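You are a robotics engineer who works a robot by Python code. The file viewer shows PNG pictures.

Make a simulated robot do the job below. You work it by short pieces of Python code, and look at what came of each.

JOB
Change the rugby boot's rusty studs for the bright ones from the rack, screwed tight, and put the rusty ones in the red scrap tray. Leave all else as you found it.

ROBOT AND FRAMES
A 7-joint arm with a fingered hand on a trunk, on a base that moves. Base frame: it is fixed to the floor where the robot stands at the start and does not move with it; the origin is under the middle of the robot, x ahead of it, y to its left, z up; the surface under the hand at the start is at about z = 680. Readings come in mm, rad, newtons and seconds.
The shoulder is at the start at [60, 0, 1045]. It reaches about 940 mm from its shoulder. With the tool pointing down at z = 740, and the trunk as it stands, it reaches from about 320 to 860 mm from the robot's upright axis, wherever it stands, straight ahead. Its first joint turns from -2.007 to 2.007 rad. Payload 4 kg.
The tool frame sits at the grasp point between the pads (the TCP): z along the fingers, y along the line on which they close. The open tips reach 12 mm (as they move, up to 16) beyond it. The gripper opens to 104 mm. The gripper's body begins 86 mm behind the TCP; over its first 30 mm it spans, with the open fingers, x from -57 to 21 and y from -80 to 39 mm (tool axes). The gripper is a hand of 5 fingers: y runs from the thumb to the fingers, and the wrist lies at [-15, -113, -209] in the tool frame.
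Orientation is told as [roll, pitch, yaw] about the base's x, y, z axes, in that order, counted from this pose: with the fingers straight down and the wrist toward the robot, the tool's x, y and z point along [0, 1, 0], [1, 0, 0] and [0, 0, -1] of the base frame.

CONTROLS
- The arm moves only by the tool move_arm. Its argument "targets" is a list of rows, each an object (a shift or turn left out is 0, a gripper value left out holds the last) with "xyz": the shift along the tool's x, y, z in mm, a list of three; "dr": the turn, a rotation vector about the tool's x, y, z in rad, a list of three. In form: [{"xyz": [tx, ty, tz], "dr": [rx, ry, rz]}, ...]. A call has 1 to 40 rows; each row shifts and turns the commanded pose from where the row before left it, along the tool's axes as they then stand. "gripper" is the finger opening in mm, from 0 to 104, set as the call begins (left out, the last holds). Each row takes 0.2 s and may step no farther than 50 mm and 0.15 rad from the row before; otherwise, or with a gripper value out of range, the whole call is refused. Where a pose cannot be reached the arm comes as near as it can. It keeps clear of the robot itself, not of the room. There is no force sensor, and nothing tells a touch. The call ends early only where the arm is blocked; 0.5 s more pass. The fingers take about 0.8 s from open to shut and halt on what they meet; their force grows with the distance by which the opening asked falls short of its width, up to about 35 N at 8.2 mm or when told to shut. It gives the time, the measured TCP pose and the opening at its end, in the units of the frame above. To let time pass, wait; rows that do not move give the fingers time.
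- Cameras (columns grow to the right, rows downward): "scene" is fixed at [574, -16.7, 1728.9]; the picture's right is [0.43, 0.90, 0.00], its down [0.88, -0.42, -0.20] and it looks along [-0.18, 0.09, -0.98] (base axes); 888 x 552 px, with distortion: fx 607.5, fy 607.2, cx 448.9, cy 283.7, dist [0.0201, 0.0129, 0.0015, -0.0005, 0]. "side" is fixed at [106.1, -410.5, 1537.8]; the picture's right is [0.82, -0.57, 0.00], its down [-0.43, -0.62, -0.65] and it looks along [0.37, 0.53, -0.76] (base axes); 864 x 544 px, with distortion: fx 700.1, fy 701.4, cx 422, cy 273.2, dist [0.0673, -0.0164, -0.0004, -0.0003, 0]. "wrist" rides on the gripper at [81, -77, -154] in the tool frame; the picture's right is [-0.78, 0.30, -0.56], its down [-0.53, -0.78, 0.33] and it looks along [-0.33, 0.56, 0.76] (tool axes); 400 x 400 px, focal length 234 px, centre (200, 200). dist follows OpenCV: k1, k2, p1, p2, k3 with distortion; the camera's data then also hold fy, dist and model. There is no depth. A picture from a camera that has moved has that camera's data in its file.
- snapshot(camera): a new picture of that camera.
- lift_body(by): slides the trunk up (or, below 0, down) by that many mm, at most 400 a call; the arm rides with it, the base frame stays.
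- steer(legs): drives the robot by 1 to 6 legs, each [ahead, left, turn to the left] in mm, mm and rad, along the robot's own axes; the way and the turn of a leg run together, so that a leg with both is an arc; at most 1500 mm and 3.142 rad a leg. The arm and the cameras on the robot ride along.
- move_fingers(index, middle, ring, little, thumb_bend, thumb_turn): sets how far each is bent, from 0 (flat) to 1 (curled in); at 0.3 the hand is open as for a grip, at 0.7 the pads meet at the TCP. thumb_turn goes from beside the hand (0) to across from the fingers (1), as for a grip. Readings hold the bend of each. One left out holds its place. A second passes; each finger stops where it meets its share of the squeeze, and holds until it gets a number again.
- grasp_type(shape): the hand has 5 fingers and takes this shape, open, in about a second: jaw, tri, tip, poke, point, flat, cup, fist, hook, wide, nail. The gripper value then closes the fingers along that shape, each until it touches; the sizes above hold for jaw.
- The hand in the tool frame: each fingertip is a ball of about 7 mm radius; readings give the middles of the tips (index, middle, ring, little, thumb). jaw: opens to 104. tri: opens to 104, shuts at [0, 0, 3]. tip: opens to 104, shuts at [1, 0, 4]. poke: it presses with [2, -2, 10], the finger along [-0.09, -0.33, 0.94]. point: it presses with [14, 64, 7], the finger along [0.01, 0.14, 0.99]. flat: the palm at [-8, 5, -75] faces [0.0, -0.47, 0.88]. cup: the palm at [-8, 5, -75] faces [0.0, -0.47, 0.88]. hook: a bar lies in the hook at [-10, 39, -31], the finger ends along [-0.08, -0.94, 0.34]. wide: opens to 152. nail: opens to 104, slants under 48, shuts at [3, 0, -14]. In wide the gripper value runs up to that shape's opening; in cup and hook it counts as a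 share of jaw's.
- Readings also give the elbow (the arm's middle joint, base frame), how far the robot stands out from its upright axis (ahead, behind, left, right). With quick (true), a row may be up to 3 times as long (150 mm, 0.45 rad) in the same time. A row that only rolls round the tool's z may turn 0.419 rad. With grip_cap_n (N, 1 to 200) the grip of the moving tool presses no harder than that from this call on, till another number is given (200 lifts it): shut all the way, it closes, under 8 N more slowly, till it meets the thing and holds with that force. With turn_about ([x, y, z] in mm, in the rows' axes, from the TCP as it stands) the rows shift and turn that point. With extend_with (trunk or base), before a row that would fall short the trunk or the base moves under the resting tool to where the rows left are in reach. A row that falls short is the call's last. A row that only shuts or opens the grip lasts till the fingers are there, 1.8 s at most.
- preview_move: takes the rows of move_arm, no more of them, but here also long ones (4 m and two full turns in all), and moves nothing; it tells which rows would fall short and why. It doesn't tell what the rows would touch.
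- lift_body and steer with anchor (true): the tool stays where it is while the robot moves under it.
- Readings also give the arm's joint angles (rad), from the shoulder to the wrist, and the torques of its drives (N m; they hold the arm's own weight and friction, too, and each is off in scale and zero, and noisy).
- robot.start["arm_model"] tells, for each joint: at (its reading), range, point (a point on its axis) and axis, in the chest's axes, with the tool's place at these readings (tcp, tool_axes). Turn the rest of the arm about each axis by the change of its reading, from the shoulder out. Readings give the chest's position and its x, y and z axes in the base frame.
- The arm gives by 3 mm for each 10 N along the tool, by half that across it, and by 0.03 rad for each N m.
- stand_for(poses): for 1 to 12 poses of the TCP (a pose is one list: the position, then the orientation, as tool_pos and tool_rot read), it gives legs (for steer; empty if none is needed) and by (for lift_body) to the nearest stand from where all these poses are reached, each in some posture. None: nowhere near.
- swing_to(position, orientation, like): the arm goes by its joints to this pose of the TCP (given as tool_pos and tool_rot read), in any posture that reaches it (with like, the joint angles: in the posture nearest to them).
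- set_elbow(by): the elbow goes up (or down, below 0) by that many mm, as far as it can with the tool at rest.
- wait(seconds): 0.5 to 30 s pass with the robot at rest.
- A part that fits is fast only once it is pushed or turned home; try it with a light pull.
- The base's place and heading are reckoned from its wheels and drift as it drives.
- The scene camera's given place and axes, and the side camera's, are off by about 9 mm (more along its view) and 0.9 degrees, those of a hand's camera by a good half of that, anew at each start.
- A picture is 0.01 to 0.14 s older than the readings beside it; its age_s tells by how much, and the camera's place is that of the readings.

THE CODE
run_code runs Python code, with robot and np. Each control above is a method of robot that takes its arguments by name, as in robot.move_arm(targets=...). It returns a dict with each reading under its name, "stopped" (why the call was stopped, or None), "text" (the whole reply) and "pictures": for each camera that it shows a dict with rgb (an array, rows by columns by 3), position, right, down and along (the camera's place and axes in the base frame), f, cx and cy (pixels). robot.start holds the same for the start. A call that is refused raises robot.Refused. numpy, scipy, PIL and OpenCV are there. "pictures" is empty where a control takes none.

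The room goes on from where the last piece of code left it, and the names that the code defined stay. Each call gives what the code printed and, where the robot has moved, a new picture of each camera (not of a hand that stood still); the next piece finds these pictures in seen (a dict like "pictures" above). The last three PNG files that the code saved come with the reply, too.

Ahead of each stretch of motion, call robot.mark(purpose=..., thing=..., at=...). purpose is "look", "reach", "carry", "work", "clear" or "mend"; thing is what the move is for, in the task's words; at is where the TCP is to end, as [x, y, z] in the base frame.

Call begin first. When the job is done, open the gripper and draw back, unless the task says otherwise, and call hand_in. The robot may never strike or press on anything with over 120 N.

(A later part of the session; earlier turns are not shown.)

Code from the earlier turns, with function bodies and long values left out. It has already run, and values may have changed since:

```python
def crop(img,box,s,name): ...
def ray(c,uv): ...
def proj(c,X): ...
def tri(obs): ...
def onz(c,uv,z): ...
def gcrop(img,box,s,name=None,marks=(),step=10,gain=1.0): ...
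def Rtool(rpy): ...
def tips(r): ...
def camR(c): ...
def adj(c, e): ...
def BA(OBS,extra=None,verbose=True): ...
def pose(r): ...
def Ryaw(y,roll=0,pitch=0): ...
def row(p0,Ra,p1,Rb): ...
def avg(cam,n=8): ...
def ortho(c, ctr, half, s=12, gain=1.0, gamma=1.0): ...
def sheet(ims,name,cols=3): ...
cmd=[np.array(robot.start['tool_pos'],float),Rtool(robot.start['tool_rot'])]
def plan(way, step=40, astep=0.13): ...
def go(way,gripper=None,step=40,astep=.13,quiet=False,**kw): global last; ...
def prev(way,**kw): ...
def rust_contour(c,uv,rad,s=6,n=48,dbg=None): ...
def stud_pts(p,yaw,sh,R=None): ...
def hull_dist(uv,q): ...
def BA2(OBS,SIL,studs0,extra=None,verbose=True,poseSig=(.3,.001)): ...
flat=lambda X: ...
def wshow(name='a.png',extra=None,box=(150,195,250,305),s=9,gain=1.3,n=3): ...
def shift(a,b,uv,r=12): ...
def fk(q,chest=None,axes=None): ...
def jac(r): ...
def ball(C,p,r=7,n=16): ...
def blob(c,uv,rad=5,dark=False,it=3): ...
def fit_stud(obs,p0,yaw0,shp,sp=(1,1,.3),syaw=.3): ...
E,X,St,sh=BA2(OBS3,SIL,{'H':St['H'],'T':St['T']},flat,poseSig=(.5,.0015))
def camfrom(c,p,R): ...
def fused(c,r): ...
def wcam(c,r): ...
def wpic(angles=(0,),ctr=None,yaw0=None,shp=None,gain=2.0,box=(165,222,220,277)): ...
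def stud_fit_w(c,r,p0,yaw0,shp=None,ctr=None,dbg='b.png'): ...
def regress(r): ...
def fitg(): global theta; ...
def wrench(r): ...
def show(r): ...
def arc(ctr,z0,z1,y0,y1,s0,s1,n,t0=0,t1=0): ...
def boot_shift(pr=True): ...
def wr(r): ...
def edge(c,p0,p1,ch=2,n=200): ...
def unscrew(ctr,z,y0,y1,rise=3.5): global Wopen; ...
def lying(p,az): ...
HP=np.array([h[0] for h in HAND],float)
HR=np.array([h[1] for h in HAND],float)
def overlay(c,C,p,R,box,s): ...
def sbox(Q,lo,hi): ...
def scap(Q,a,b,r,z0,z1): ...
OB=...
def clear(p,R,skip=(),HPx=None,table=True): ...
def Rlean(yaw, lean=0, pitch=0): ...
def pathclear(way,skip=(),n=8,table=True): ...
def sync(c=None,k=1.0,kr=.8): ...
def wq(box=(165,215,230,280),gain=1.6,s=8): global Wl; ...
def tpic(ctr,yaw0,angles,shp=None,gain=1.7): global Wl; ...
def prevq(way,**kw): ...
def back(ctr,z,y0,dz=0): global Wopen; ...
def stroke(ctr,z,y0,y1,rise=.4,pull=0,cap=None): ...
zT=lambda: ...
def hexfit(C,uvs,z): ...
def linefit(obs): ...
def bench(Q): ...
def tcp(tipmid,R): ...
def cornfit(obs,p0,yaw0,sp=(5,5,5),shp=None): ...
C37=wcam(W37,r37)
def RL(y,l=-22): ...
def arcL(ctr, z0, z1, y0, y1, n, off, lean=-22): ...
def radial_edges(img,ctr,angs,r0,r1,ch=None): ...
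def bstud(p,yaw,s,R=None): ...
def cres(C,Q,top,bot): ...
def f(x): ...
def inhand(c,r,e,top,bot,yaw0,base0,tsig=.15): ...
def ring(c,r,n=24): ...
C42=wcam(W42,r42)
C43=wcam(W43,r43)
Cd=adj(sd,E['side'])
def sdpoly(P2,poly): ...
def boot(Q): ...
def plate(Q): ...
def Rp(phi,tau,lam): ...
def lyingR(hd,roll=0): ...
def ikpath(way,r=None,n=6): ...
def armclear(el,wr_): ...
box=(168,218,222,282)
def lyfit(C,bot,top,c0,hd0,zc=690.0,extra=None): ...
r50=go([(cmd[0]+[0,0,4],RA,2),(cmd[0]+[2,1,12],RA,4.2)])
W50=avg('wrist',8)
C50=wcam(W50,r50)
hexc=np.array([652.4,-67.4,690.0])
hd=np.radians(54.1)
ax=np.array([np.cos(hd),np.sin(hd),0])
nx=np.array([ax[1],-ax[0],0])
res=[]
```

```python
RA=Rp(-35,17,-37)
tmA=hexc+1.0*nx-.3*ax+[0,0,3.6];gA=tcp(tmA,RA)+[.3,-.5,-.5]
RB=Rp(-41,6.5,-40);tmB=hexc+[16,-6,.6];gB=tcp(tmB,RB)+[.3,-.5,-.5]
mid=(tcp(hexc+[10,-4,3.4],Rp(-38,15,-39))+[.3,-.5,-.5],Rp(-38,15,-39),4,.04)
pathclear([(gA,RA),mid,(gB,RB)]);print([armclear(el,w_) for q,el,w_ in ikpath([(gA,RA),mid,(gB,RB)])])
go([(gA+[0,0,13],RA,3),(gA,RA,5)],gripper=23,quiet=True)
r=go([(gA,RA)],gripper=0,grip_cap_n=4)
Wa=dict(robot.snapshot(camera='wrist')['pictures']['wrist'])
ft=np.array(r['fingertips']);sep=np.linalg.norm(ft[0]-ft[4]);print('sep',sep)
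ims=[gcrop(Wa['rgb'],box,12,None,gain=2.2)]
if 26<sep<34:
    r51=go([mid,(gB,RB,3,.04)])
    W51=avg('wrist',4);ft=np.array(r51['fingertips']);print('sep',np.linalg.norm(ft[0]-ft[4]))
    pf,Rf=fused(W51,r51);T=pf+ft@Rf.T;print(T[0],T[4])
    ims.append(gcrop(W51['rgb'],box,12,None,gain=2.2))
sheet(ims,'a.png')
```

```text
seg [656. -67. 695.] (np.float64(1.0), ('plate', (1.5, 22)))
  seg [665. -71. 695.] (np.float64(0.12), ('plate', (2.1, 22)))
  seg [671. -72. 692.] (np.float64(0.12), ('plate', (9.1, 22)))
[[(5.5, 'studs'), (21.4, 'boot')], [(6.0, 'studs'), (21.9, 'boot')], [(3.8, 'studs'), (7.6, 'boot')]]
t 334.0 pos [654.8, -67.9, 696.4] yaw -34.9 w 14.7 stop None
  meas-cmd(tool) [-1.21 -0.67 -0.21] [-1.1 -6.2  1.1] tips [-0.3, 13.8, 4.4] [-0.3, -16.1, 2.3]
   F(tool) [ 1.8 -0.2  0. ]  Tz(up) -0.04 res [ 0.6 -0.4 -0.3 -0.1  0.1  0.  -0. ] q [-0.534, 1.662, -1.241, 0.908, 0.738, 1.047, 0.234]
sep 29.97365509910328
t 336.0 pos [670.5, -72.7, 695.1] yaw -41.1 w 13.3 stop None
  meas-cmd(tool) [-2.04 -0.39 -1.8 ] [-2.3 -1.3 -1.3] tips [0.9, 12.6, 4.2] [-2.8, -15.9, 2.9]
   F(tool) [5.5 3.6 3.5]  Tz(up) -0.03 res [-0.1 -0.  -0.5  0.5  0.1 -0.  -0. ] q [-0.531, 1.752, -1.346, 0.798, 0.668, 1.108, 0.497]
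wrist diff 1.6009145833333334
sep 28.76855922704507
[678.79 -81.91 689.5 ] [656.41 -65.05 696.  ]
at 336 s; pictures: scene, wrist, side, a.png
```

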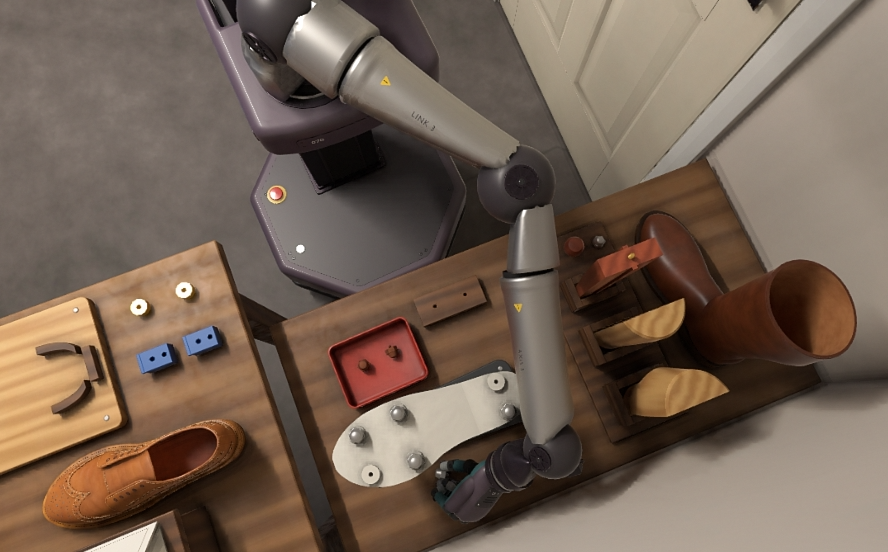

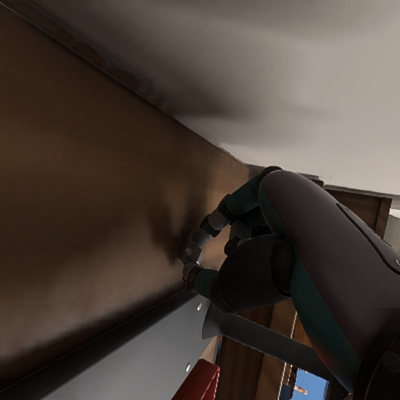

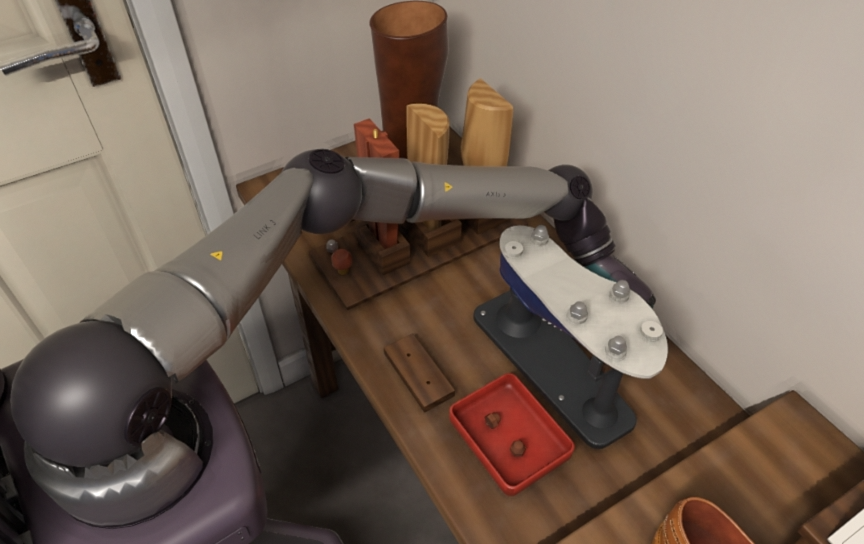

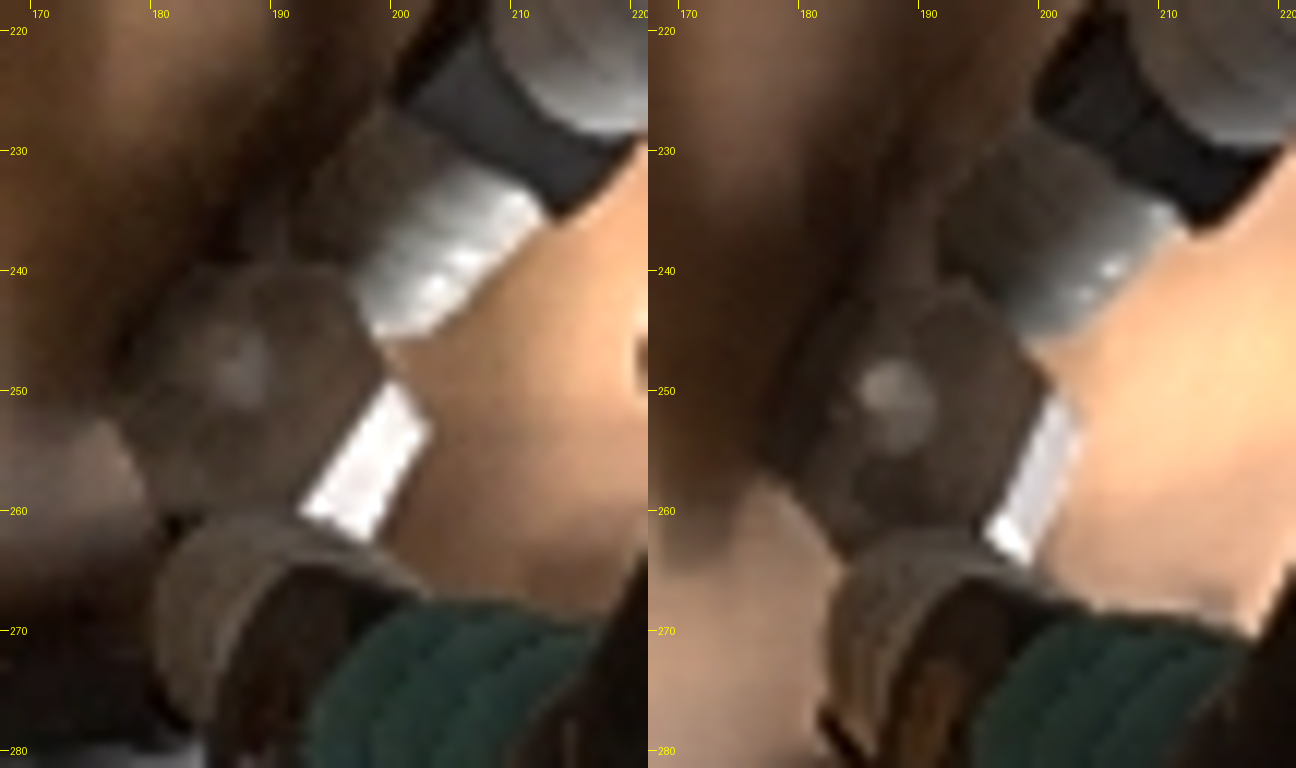

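```python
r=go([(cmd[0],RB)],gripper=23)
Wa=avg('wrist',4);Ca=wcam(Wa,r);pf,Rf=fused(Wa,r);T=pf+np.array(r['fingertips'])@Rf.T;print(T[0],T[4])
sheet([gcrop(Wa['rgb'],box,14,None,gain=2.6,step=5)],'a.png')
```

```text
t 337.4 pos [671.7, -72.3, 692.5] yaw -41.0 w 21.3 stop None
  meas-cmd(tool) [ 0.41  0.54 -0.57] [-2.1 -4.1  0.5] tips [-0.4, 18.0, 4.5] [-2.2, -19.9, 3.7]
   F(tool) [1.9 0.8 0.9]  Tz(up) -0.09 res [ 0.8 -0.5 -0.5 -0.3  0.1  0.  -0. ] q [-0.536, 1.752, -1.344, 0.805, 0.67, 1.101, 0.497]
wrist diff 7.636920833333333
[682.82 -86.26 687.89] [653.94 -62.36 693.8 ]
at 337 s; pictures: scene, wrist, side, a.png
```

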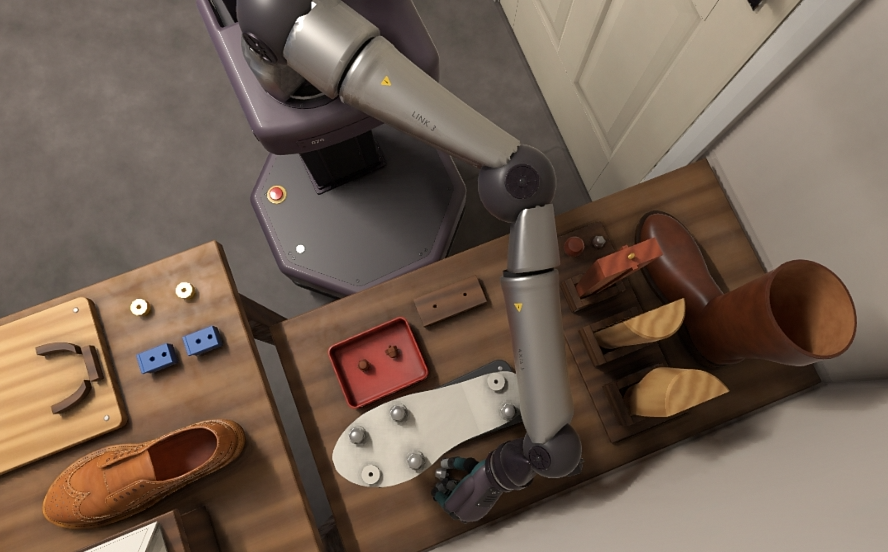

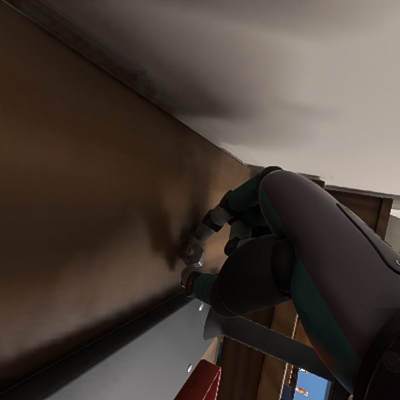

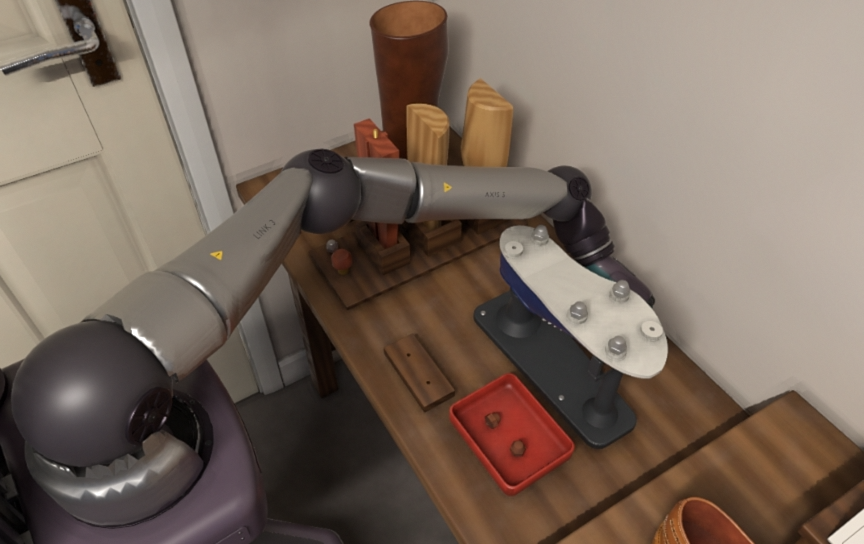

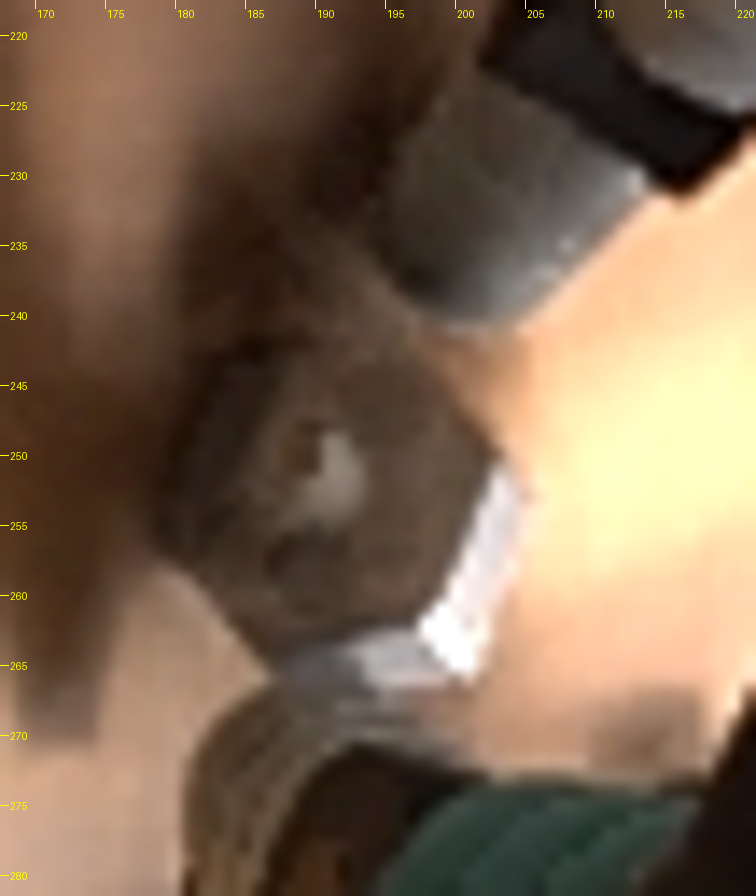

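```python
x=lyfit(Ca,[(179,255.5),(186.5,264.5),(197.5,262),(202.7,250),(195.5,241.5),(184.3,243.5)],[(204.8,252.5),(201,266.3)],hexc+[15,-6,0],50)
hexc=x[:3].copy();hd=x[3];ax=np.array([np.cos(hd),np.sin(hd),0]);nx=np.array([ax[1],-ax[0],0])
for t in (T[0],T[4]): print('axial (toward shank), across, up',((t-hexc)@ax).round(1),((t-hexc)@nx).round(1),(t-hexc)[2].round(1))
sc=avg('scene',8);Cs=adj(sc,E['scene']);Q=bstud(hexc+3.7*ax,0,(18.37,7.4,6.7,13.8,2.3),lyingR(hd));u,v=proj(Cs,hexc)[0].astype(int)
sheet([gcrop(sc['rgb'],(u-18,v-18,u+18,v+18),20,None,gain=2.3,step=5),gcrop(sc['rgb'],(u-18,v-18,u+18,v+18),20,None,np.vstack([proj(Cs,Q[:12]),proj(Cs,T[[0,4]])]),gain=2.3,step=5)],'a.png')
```

```text
[667.08 -71.56 689.94] 54.0 0.64
axial (toward shank), across, up -2.6 21.4 -2.0
axial (toward shank), across, up -0.3 -16.0 3.9
scene diff 0.7993197001349175
at 337 s; pictures: a.png
```

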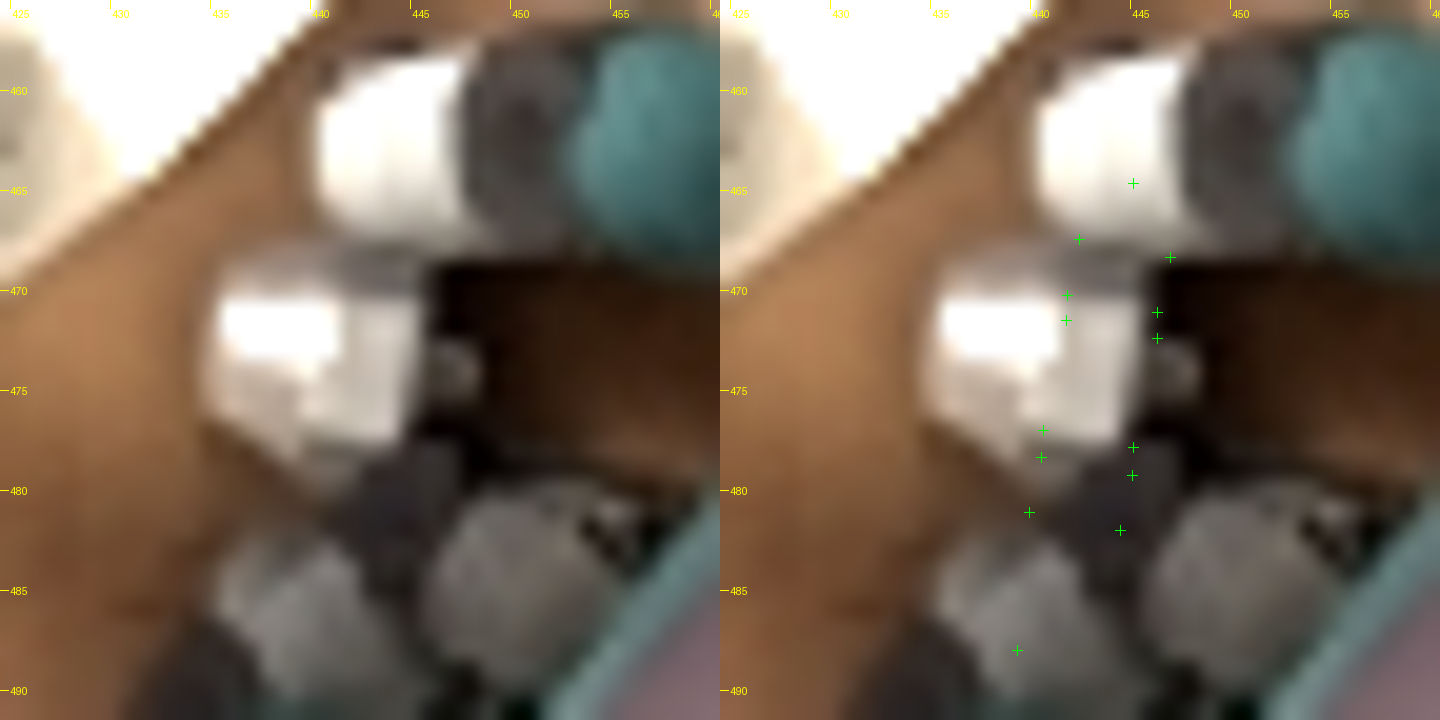

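```python
g3=cmd[0]-2.2*nx+.3*ax+[0,0,-.3]
go([(g3,RB)],quiet=True)
r52=go([(g3,RB)],gripper=0,grip_cap_n=4)
W52=avg('wrist',3);ft=np.array(r52['fingertips']);print('sep',np.linalg.norm(ft[0]-ft[4]),r52['bend'])
pf,Rf=fused(W52,r52);T=pf+ft@Rf.T
for t in (T[0],T[4]): print('axial, across, up',((t-hexc)@ax).round(1),((t-hexc)@nx).round(1),(t-hexc)[2].round(1))
sheet([gcrop(Wa['rgb'],box,12,None,gain=2.6),gcrop(W52['rgb'],box,12,None,gain=2.6)],'a.png')
```

```text
t 339.7 pos [668.8, -71.1, 693.2] yaw -40.8 w 15.2 stop None
  meas-cmd(tool) [-1.02 -0.33 -0.56] [-3.5 -4.2  3.6] tips [0.0, 14.9, 3.7] [-0.5, -14.5, 3.3]
   F(tool) [ 3.7 -0.9  2.6]  Tz(up) -0.03 res [ 0.6 -0.6 -0.4 -0.   0.1  0.  -0. ] q [-0.541, 1.754, -1.342, 0.81, 0.668, 1.098, 0.499]
wrist diff 5.652575
sep 29.40697196244455 [0.63, 0.97, 0.98, 0.99, 0.64, 1.0]
axial, across, up -1.6 15.5 -1.5
axial, across, up 0.7 -13.6 2.3
at 340 s; pictures: scene, wrist, side, a.png
```

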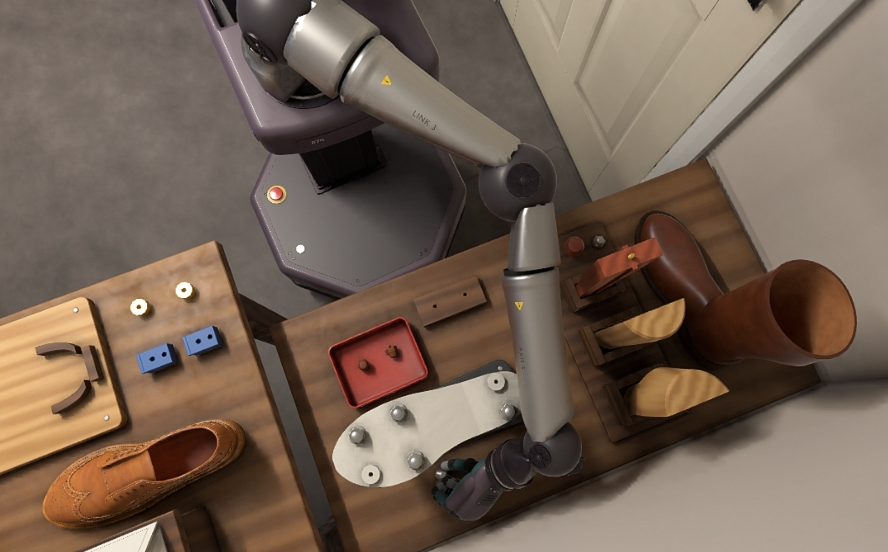

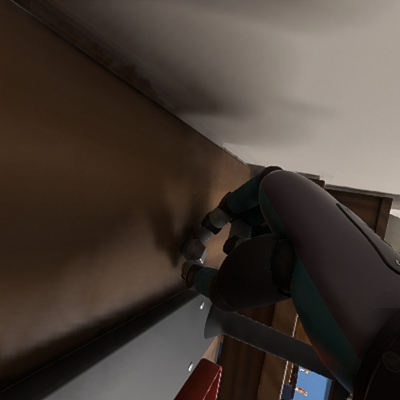

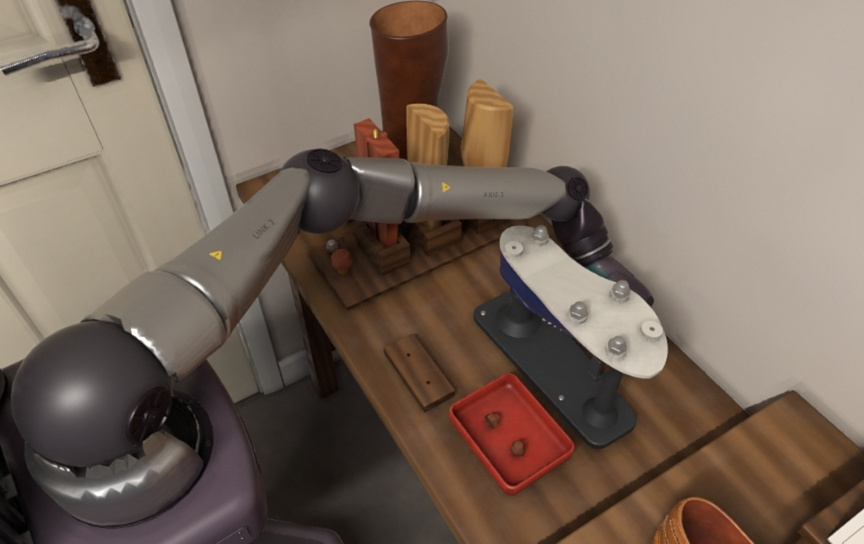

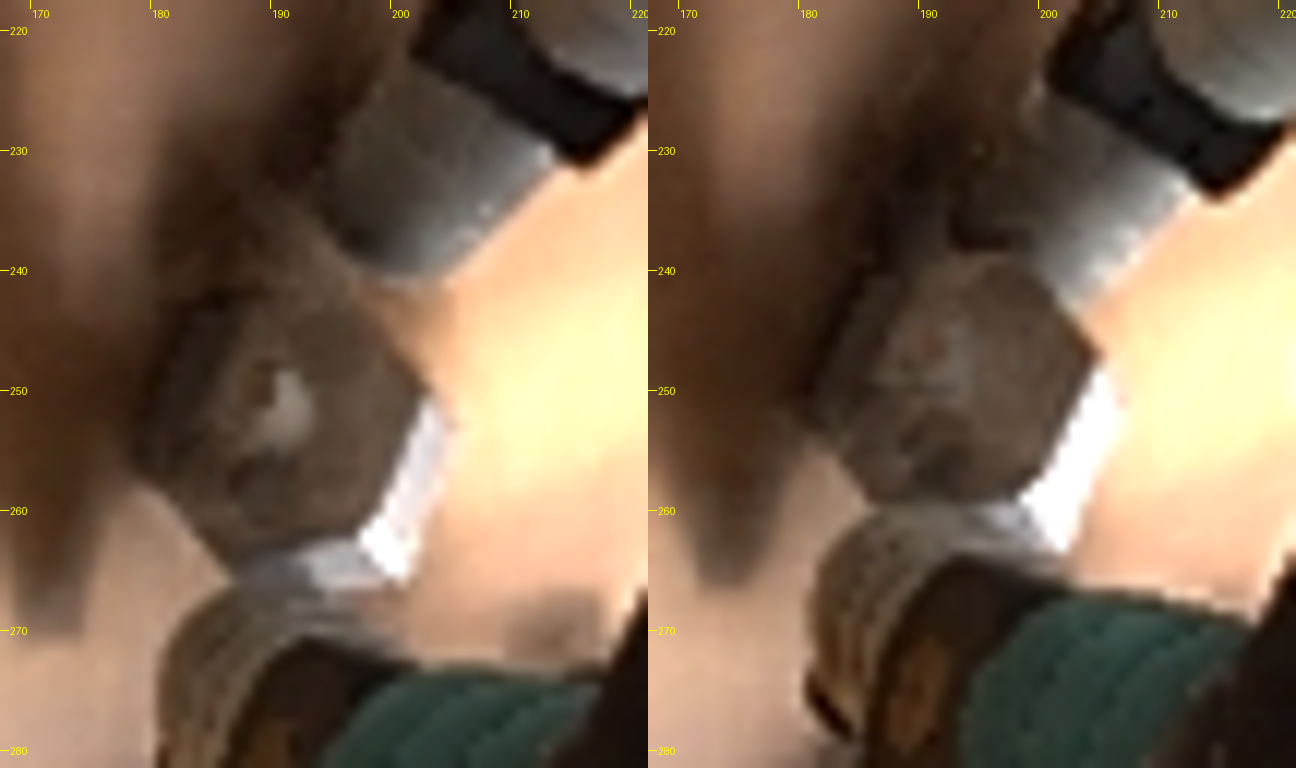

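```python
r53=go([(cmd[0]+[0,0,8],RB,4)])
W53=avg('wrist',3);ft=np.array(r53['fingertips']);print('sep',np.linalg.norm(ft[0]-ft[4]),r53['bend'])
sheet([gcrop(W52['rgb'],box,12,None,gain=2.6),gcrop(W53['rgb'],box,12,None,gain=2.6)],'a.png')
```

```text
t 340.5 pos [670.3, -71.7, 698.9] yaw -40.9 w 12.6 stop None
  meas-cmd(tool) [0.74 1.44 0.72] [ 0.7 -2.5  2.3] tips [1.5, 14.9, 3.2] [0.4, -14.2, 2.5]
   F(tool) [ 0.  -0.7 -1.6]  Tz(up) -0.08 res [ 0.9 -0.7 -0.4 -0.3  0.1  0.  -0. ] q [-0.546, 1.74, -1.34, 0.824, 0.667, 1.098, 0.487]
wrist diff 6.2990104166666665
sep 29.129194976861275 [0.62, 0.98, 0.99, 1.0, 0.66, 1.0]
at 341 s; pictures: scene, wrist, side, a.png
```

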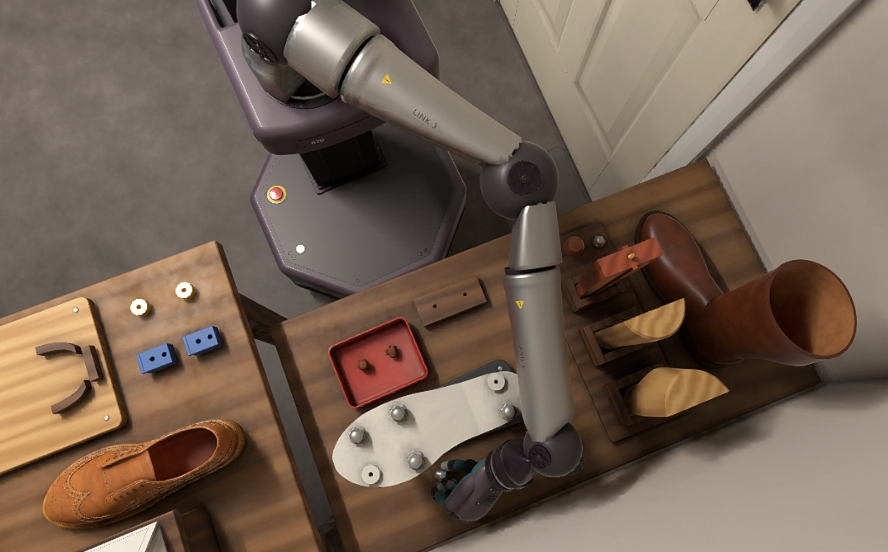

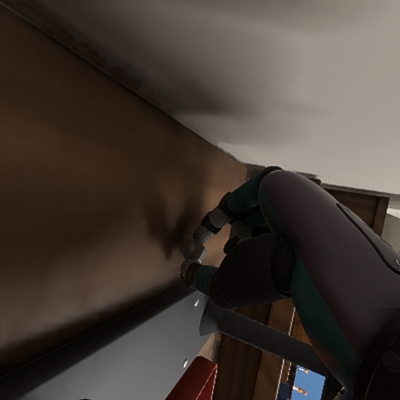

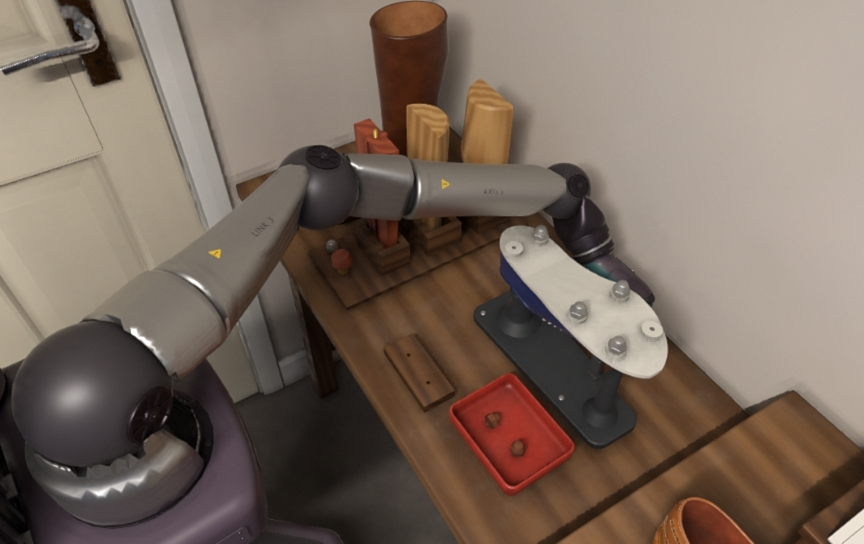

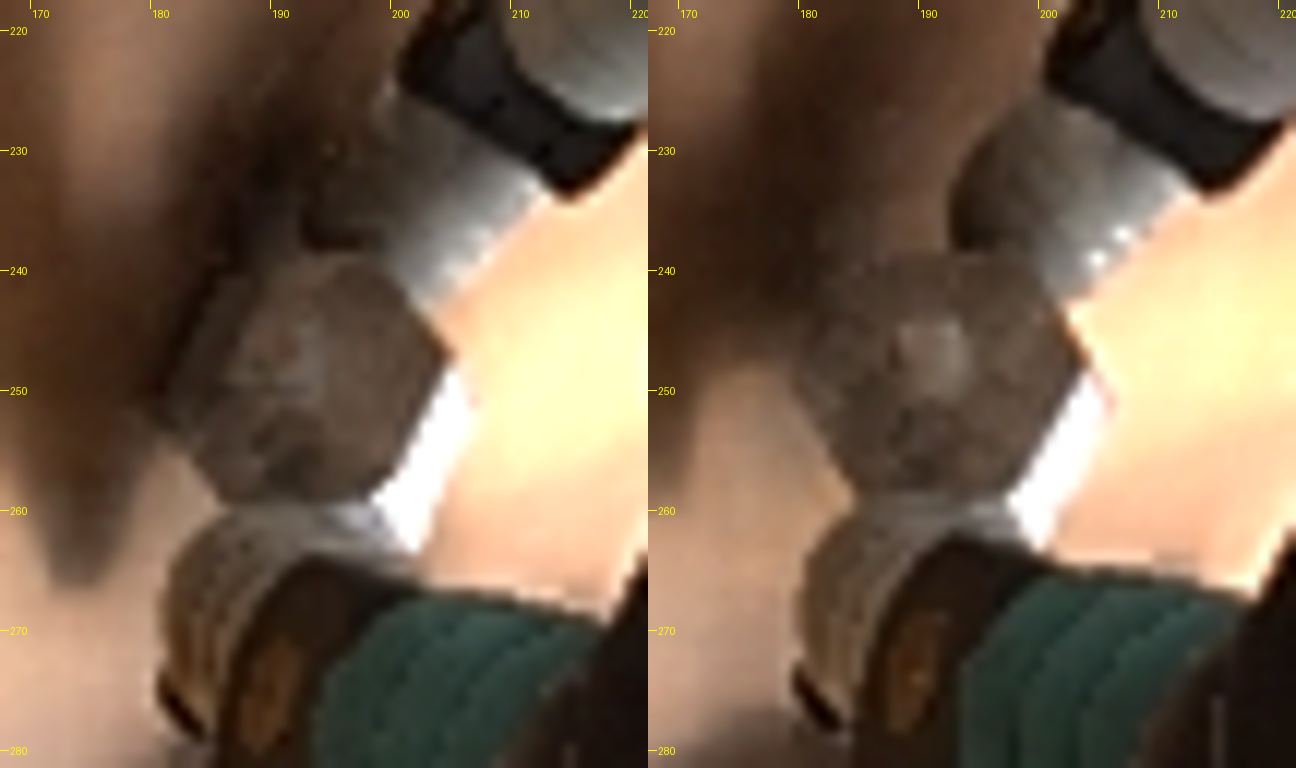

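```python
r=robot.wait(seconds=1.5);Wb=avg('wrist',3);ft=np.array(r['fingertips']);print('sep',np.linalg.norm(ft[0]-ft[4]));last=r
sheet([gcrop(W53['rgb'],box,12,None,gain=2.6),gcrop(Wb['rgb'],box,12,None,gain=2.6)],'a.png')
OB['tray']=lambda Q:sbox(Q,(404,-161,670),(513,-25,705))
OB['board']=lambda Q:sbox(Q,(388,198,670),(740,345,687))
res=[]
for px_ in (475,485,495):
  for py in (30,50,70):
    for psi in (-30,-20,-10,0,10,20,30):
        cs=[]
        for lam,z in ((-40,690),(0,690),(35,690),(-55,689),(-20,689)):
            R=Rp(psi,0,lam);cs.append(clear(tcp([px_,py,z],R),R)[0])
        w=min(cs,key=lambda c:c[1][0]);res.append((w[1][0],px_,py,psi,[(c[0],c[1][0]) for c in cs]))
res.sort(key=lambda t:-t[0]-1e-3*sum(c[1] for c in t[4]))
for x in res[:10]: print(x)
```

```text
wrist diff 5.333147916666666
sep 30.532769281544052
(6.5, 495, 70, 10, [('rack', 9.1), ('plate', 13.5), ('plate', 8.4), ('rack', 6.5), ('rack', 11.6)])
(6.5, 495, 50, 10, [('rack', 9.1), ('plate', 12.5), ('plate', 7.4), ('rack', 6.5), ('rack', 11.6)])
(3.3, 495, 50, 0, [('plate', 9.1), ('plate', 11.4), ('tray', 6.0), ('plate', 3.3), ('plate', 9.9)])
(2.4, 495, 30, 10, [('rack', 9.1), ('plate', 11.5), ('tray', 2.4), ('rack', 6.5), ('plate', 10.8)])
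(1.8, 495, 70, 20, [('rack', 8.3), ('rack', 15.1), ('plate', 1.8), ('rack', 4.9), ('rack', 11.6)])
(1.1, 495, 50, 20, [('rack', 8.3), ('plate', 14.5), ('plate', 1.1), ('rack', 4.9), ('rack', 11.6)])
(1.1, 495, 50, -10, [('plate', 7.4), ('plate', 11.0), ('tray', 3.1), ('plate', 1.1), ('plate', 8.9)])
(0.5, 495, 30, 20, [('rack', 8.3), ('plate', 13.5), ('plate', 0.5), ('rack', 4.9), ('rack', 11.6)])
(-0.4, 485, 50, 0, [('rack', 2.8), ('rack', 7.0), ('rack', 4.1), ('rack', -0.4), ('rack', 5.0)])
(-0.7, 495, 50, 30, [('rack', 8.2), ('boot', 15.7), ('plate', -0.7), ('rack', 4.3), ('rack', 12.4)])
at 342 s; pictures: scene, wrist, side, a.png
```

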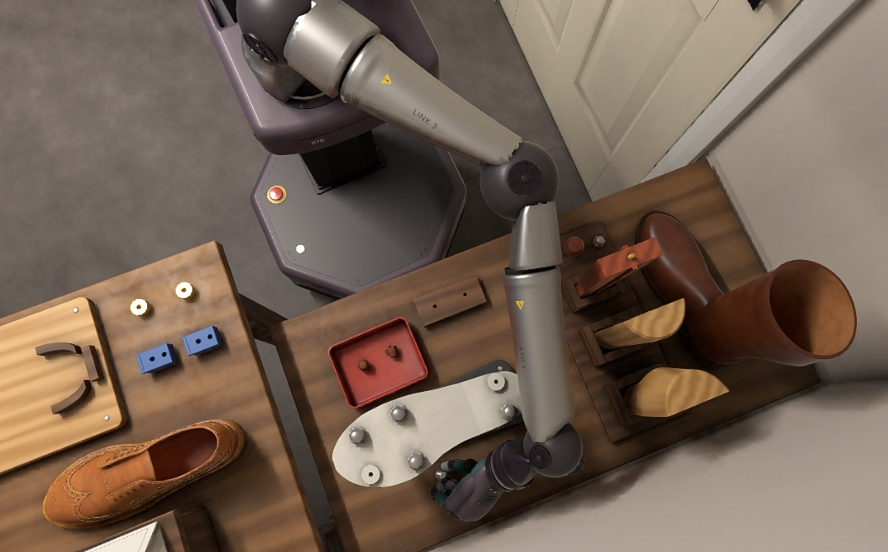

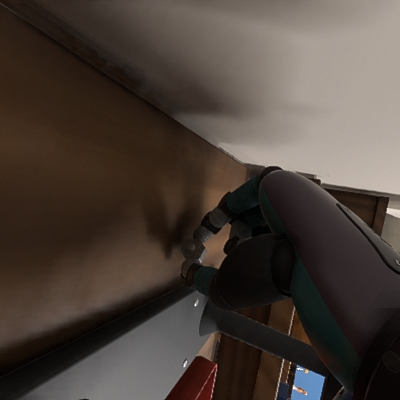

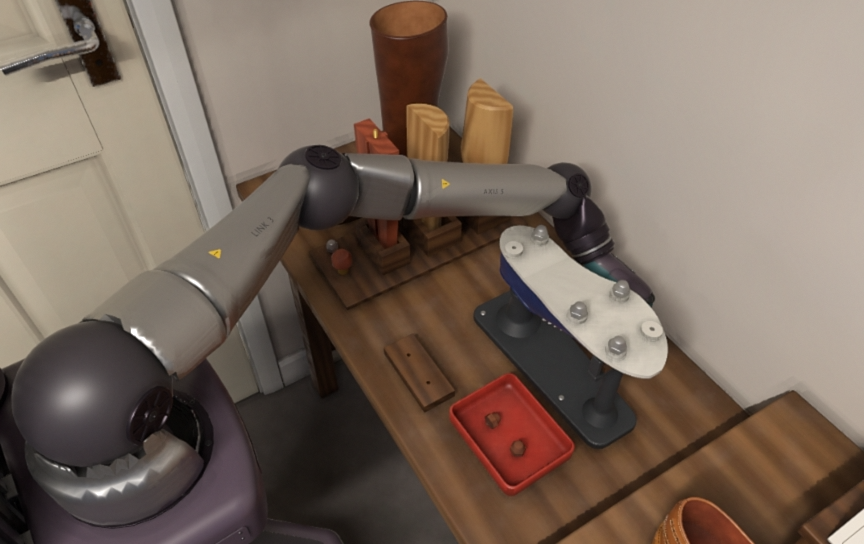

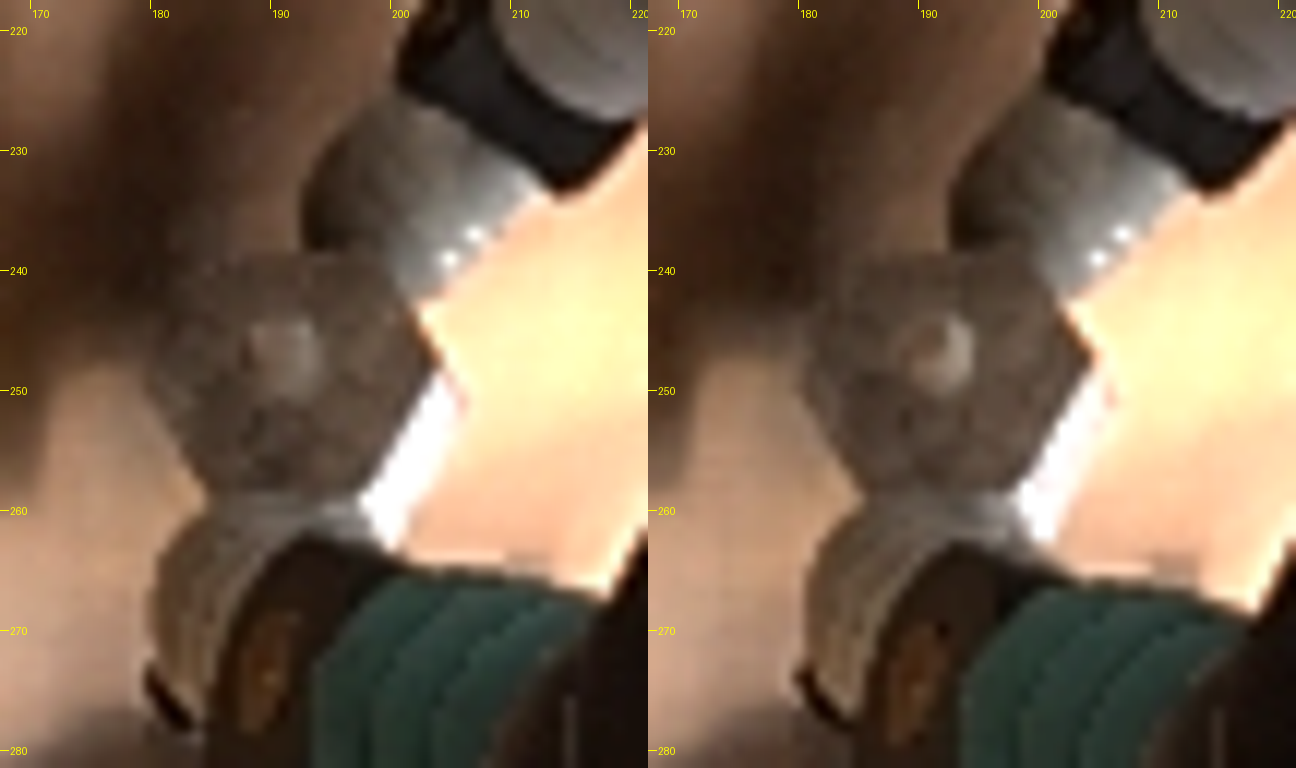

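```python
print(onz(Cs,(556,290),686).round(),onz(Cs,(528,249),686).round(),onz(Cs,(612,441),686).round())
res=[]
for px_ in (465,480,495,510):
  for py in (70,90,110,130,145,160):
    for psi in (0,10,20,30,40,50):
        cs=[]
        for lam,z in ((-40,690),(0,690),(33,690),(-55,689),(-20,689)):
            R=Rp(psi,0,lam);cs.append(clear(tcp([px_,py,z],R),R,table=False)[0])
        R=Rp(psi-30,0,0);cs.append(clear(tcp([px_,py,689],R),R,table=False)[0])
        w=min(cs,key=lambda c:c[1][0]);res.append((w[1][0],px_,py,psi,[(c[0],c[1][0]) for c in cs]))
res.sort(key=lambda t:-t[0]-1e-3*sum(c[1] for c in t[4]))
for x in res[:10]: print(x)
for lam in (-60,-55,-50,30,35,40):
    R=Rp(0,0,lam);Qh=tcp([0,0,689.5],R)+HP@R.T;d=Qh[:,2]-680.7-HR;d[[0,22]]=99;print(lam,np.argsort(d)[:3],np.sort(d)[:3].round(1))
print(last['fingertips'])
```

```text
[476. 231. 686.] [391. 220. 686.] [737. 199. 686.]
(6.5, 495, 90, 10, [('rack', 9.1), ('rack', 14.1), ('plate', 10.6), ('rack', 6.5), ('rack', 11.6), ('plate', 12.9)])
(6.5, 495, 70, 10, [('rack', 9.1), ('plate', 13.5), ('plate', 9.6), ('rack', 6.5), ('rack', 11.6), ('plate', 11.9)])
(6.1, 495, 110, 10, [('rack', 9.2), ('rack', 14.1), ('plate', 11.6), ('knob', 6.1), ('rack', 11.6), ('rack', 14.9)])
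(5.8, 495, 130, 20, [('rack', 13.5), ('rack', 15.2), ('plate', 5.8), ('boxes', 7.8), ('rack', 13.4), ('rack', 19.2)])
(5.1, 480, 145, 40, [('rack', 10.4), ('rack', 9.7), ('rack', 11.2), ('board', 5.1), ('rack', 9.0), ('rack', 15.9)])
(4.9, 495, 110, 20, [('rack', 8.3), ('rack', 15.1), ('plate', 5.0), ('rack', 4.9), ('rack', 11.6), ('rack', 13.6)])
(4.8, 480, 130, 20, [('rack', 7.2), ('rack', 5.7), ('rack', 4.8), ('boxes', 7.8), ('rack', 5.2), ('rack', 12.2)])
(4.2, 495, 90, 20, [('rack', 8.3), ('rack', 15.1), ('plate', 4.2), ('rack', 4.9), ('rack', 11.6), ('plate', 12.5)])
(3.9, 465, 145, 50, [('rack', 5.7), ('rack', 5.1), ('rack', 3.9), ('board', 4.9), ('rack', 4.9), ('rack', 11.5)])
(3.5, 495, 70, 20, [('rack', 8.3), ('rack', 15.1), ('plate', 3.5), ('rack', 4.9), ('rack', 11.6), ('plate', 11.4)])
-60 [27  1 23] [-0.6  3.6  8.2]
-55 [ 1 23  2] [ 4.7  9.7 11.6]
-50 [ 1 23  2] [ 5.8 11.2 14.1]
30 [1 7 6] [13.1 14.2 15.8]
35 [7 6 1] [ 9.1 12.3 12.7]
40 [7 6 1] [ 3.9  8.7 12.3]
[[0.6, 16.3, 3.9], [-8.1, -2.9, -53.7], [-24.8, -6.7, -60.9], [-36.8, -6.3, -66.8], [0.4, -14.2, 2.5]]
at 342 s; pictures: none, as the robot has not moved
```

```python
PSI=8;spot=np.array([495,80,690.3])
RB2=Rp(PSI,5,-40);p0=cmd[0].copy()
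way=[(p0+[2,0,30],RB,15),(p0+[5,3,130],RB,35),(p0+[3,8,225],Rp(-38,6,-40),40),((600,-10,940),Rp(-25,5,-40)),((510,30,925),Rp(-10,5,-40)),((462,45,850),Rp(2,5,-40)),((470,62,760),RB2),(tcp(spot+[-4,-2,25],RB2),RB2,25),(tcp(spot+[0,0,5],RB2),RB2,10)]
pathclear(way);prevq(way)
for q,el,w_ in ikpath(way): print(q.round(2),el.round(),w_.round(),armclear(el,w_))
```

```text
seg [671. -71. 730.] (np.float64(0.12), ('plate', (15.7, 22)))
  seg [674. -68. 830.] (np.float64(0.62), ('boot', (21.1, 22)))
  seg [672. -63. 925.] (np.float64(0.38), ('boot', (21.9, 22)))
  seg [600 -10 940] (np.float64(0.12), ('wall', (37.9, 4)))
  seg [510  30 925] (np.float64(1.0), ('red', (54.9, 27)))
  seg [462  45 850] (np.float64(0.75), ('boot', (40.3, 2)))
  seg [470  62 760] (np.float64(0.38), ('boot', (43.3, 2)))
  seg [491.  81. 718.] (np.float64(1.0), ('rack', (25.1, 22)))
  seg [495.  83. 698.] (np.float64(1.0), ('plate', (14.6, 1)))
27 every row is in reach
[-0.56  1.69 -1.35  0.85  0.66  1.12  0.45] [357. 183. 997.] [682.  83. 912.] [(27.2, 'studs'), (40.3, 'boot')]
[-0.58  1.53 -1.4   0.91  0.62  1.2   0.33] [ 353.  193. 1052.] [ 685.   86. 1012.] [(48.4, 'wall'), (87.2, 'red')]
[-0.63  1.38 -1.45  0.95  0.57  1.24  0.2 ] [ 341.  202. 1103.] [ 673.   92. 1106.] [(60.0, 'wall'), (141.2, 'red')]
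[-1.    1.28 -1.47  1.43  0.57  0.96  0.  ] [ 243.  282. 1139.] [ 563.  143. 1119.] [(158.8, 'red'), (171.9, 'tree2')]
[-1.37  1.16 -1.46  1.87  0.59  0.66 -0.18] [ 126.  314. 1179.] [ 435.  168. 1104.] [(147.6, 'red'), (191.8, 'tree2')]
[-1.48  1.11 -1.25  2.13  0.7   0.29 -0.29] [  89.  312. 1195.] [ 360.  164. 1029.] [(129.7, 'red'), (202.9, 'tree2')]
[-1.35  1.2  -0.96  2.08  0.78  0.03 -0.29] [ 133.  319. 1165.] [356. 170. 939.] [(102.6, 'red'), (182.5, 'tree2')]
[-1.33  1.35 -0.93  1.95  0.83  0.07 -0.23] [ 143.  332. 1115.] [377. 189. 897.] [(75.3, 'red'), (146.3, 'boxes')]
[-1.32  1.41 -0.91  1.91  0.85  0.07 -0.21] [ 149.  334. 1096.] [381. 191. 877.] [(70.8, 'red'), (127.2, 'boxes')]
at 342 s; pictures: scene, wrist, side
```

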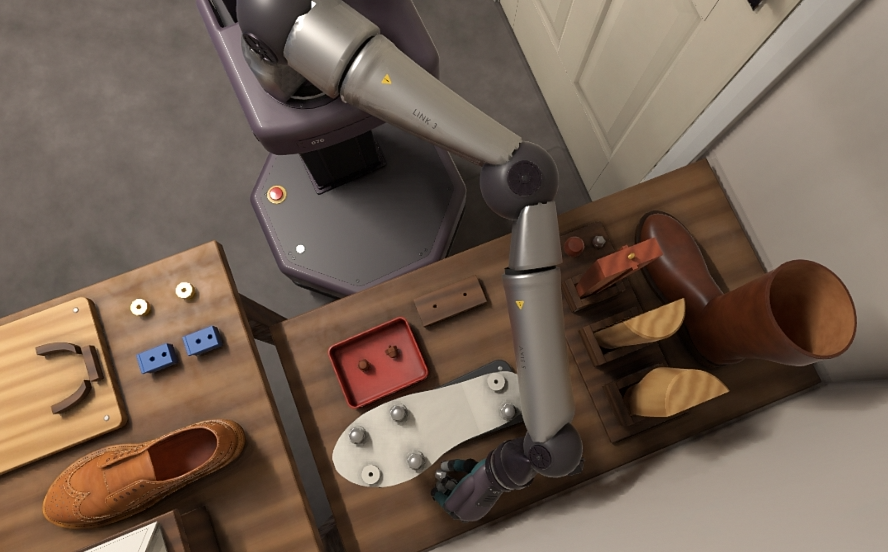

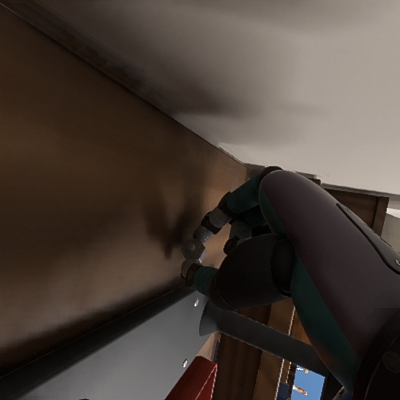

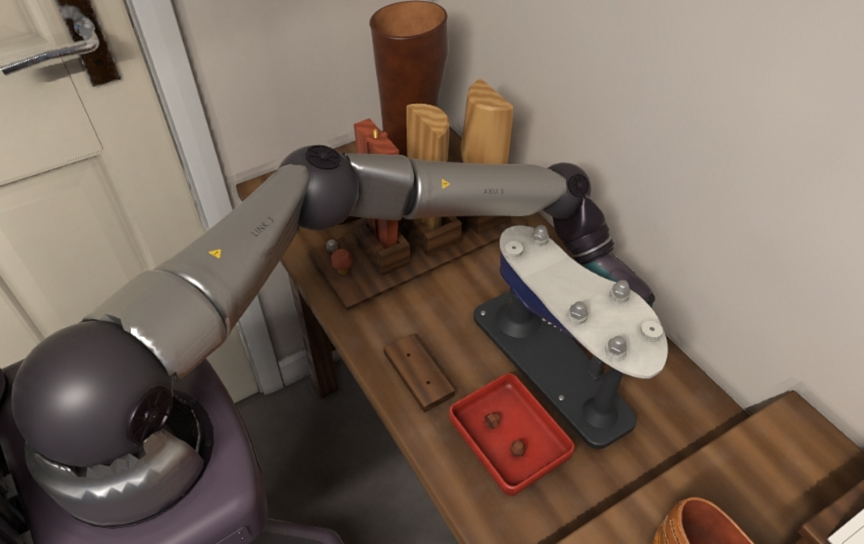

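```python
print('door foot',onz(Cs,(497,0),0).round(),onz(Cs,(595,200),0).round())
assert onz(Cs,(595,200),0)[1]>450
robot.mark(purpose='mend',thing='carry the fallen bright stud to open table, to stand it shank down',at=list(way[-1][0]))
r54=go(way);print(r54['elbow'],'out of reach' in r54['text'])
W54=avg('wrist',4);ft=np.array(r54['fingertips']);print('sep',np.linalg.norm(ft[0]-ft[4]))
pf,Rf=fused(W54,r54);T=pf+ft@Rf.T;print(T[0],T[4],pf-cmd[0])
sheet([gcrop(Wb['rgb'],box,12,None,gain=2.6),gcrop(W54['rgb'],box,12,None,gain=2.0)],'a.png')
```

```text
door foot [-489.  656.    0.] [225. 627.   0.]
t 348.0 pos [493.7, 82.0, 698.2] yaw 8.3 w 13.5 stop None
  meas-cmd(tool) [-0.54 -1.66 -0.14] [-2.5 -2.6  4.6] tips [1.4, 15.0, 3.6] [-0.5, -14.4, 3.2]
   F(tool) [1.5 2.  2.3]  Tz(up) 0.01 res [-0.1  0.2 -0.   0.1  0.1 -0.  -0. ] q [-1.307, 1.396, -0.899, 1.915, 0.831, 0.045, -0.199]
[152.2, 331.1, 1101.2] False
wrist diff 1.2280791666666666
sep 29.464045886469833
[508.87  83.21 692.7 ] [480.18  77.85 696.76] [-1.04 -0.2   0.03]
at 348 s; pictures: scene, wrist, side, a.png
```

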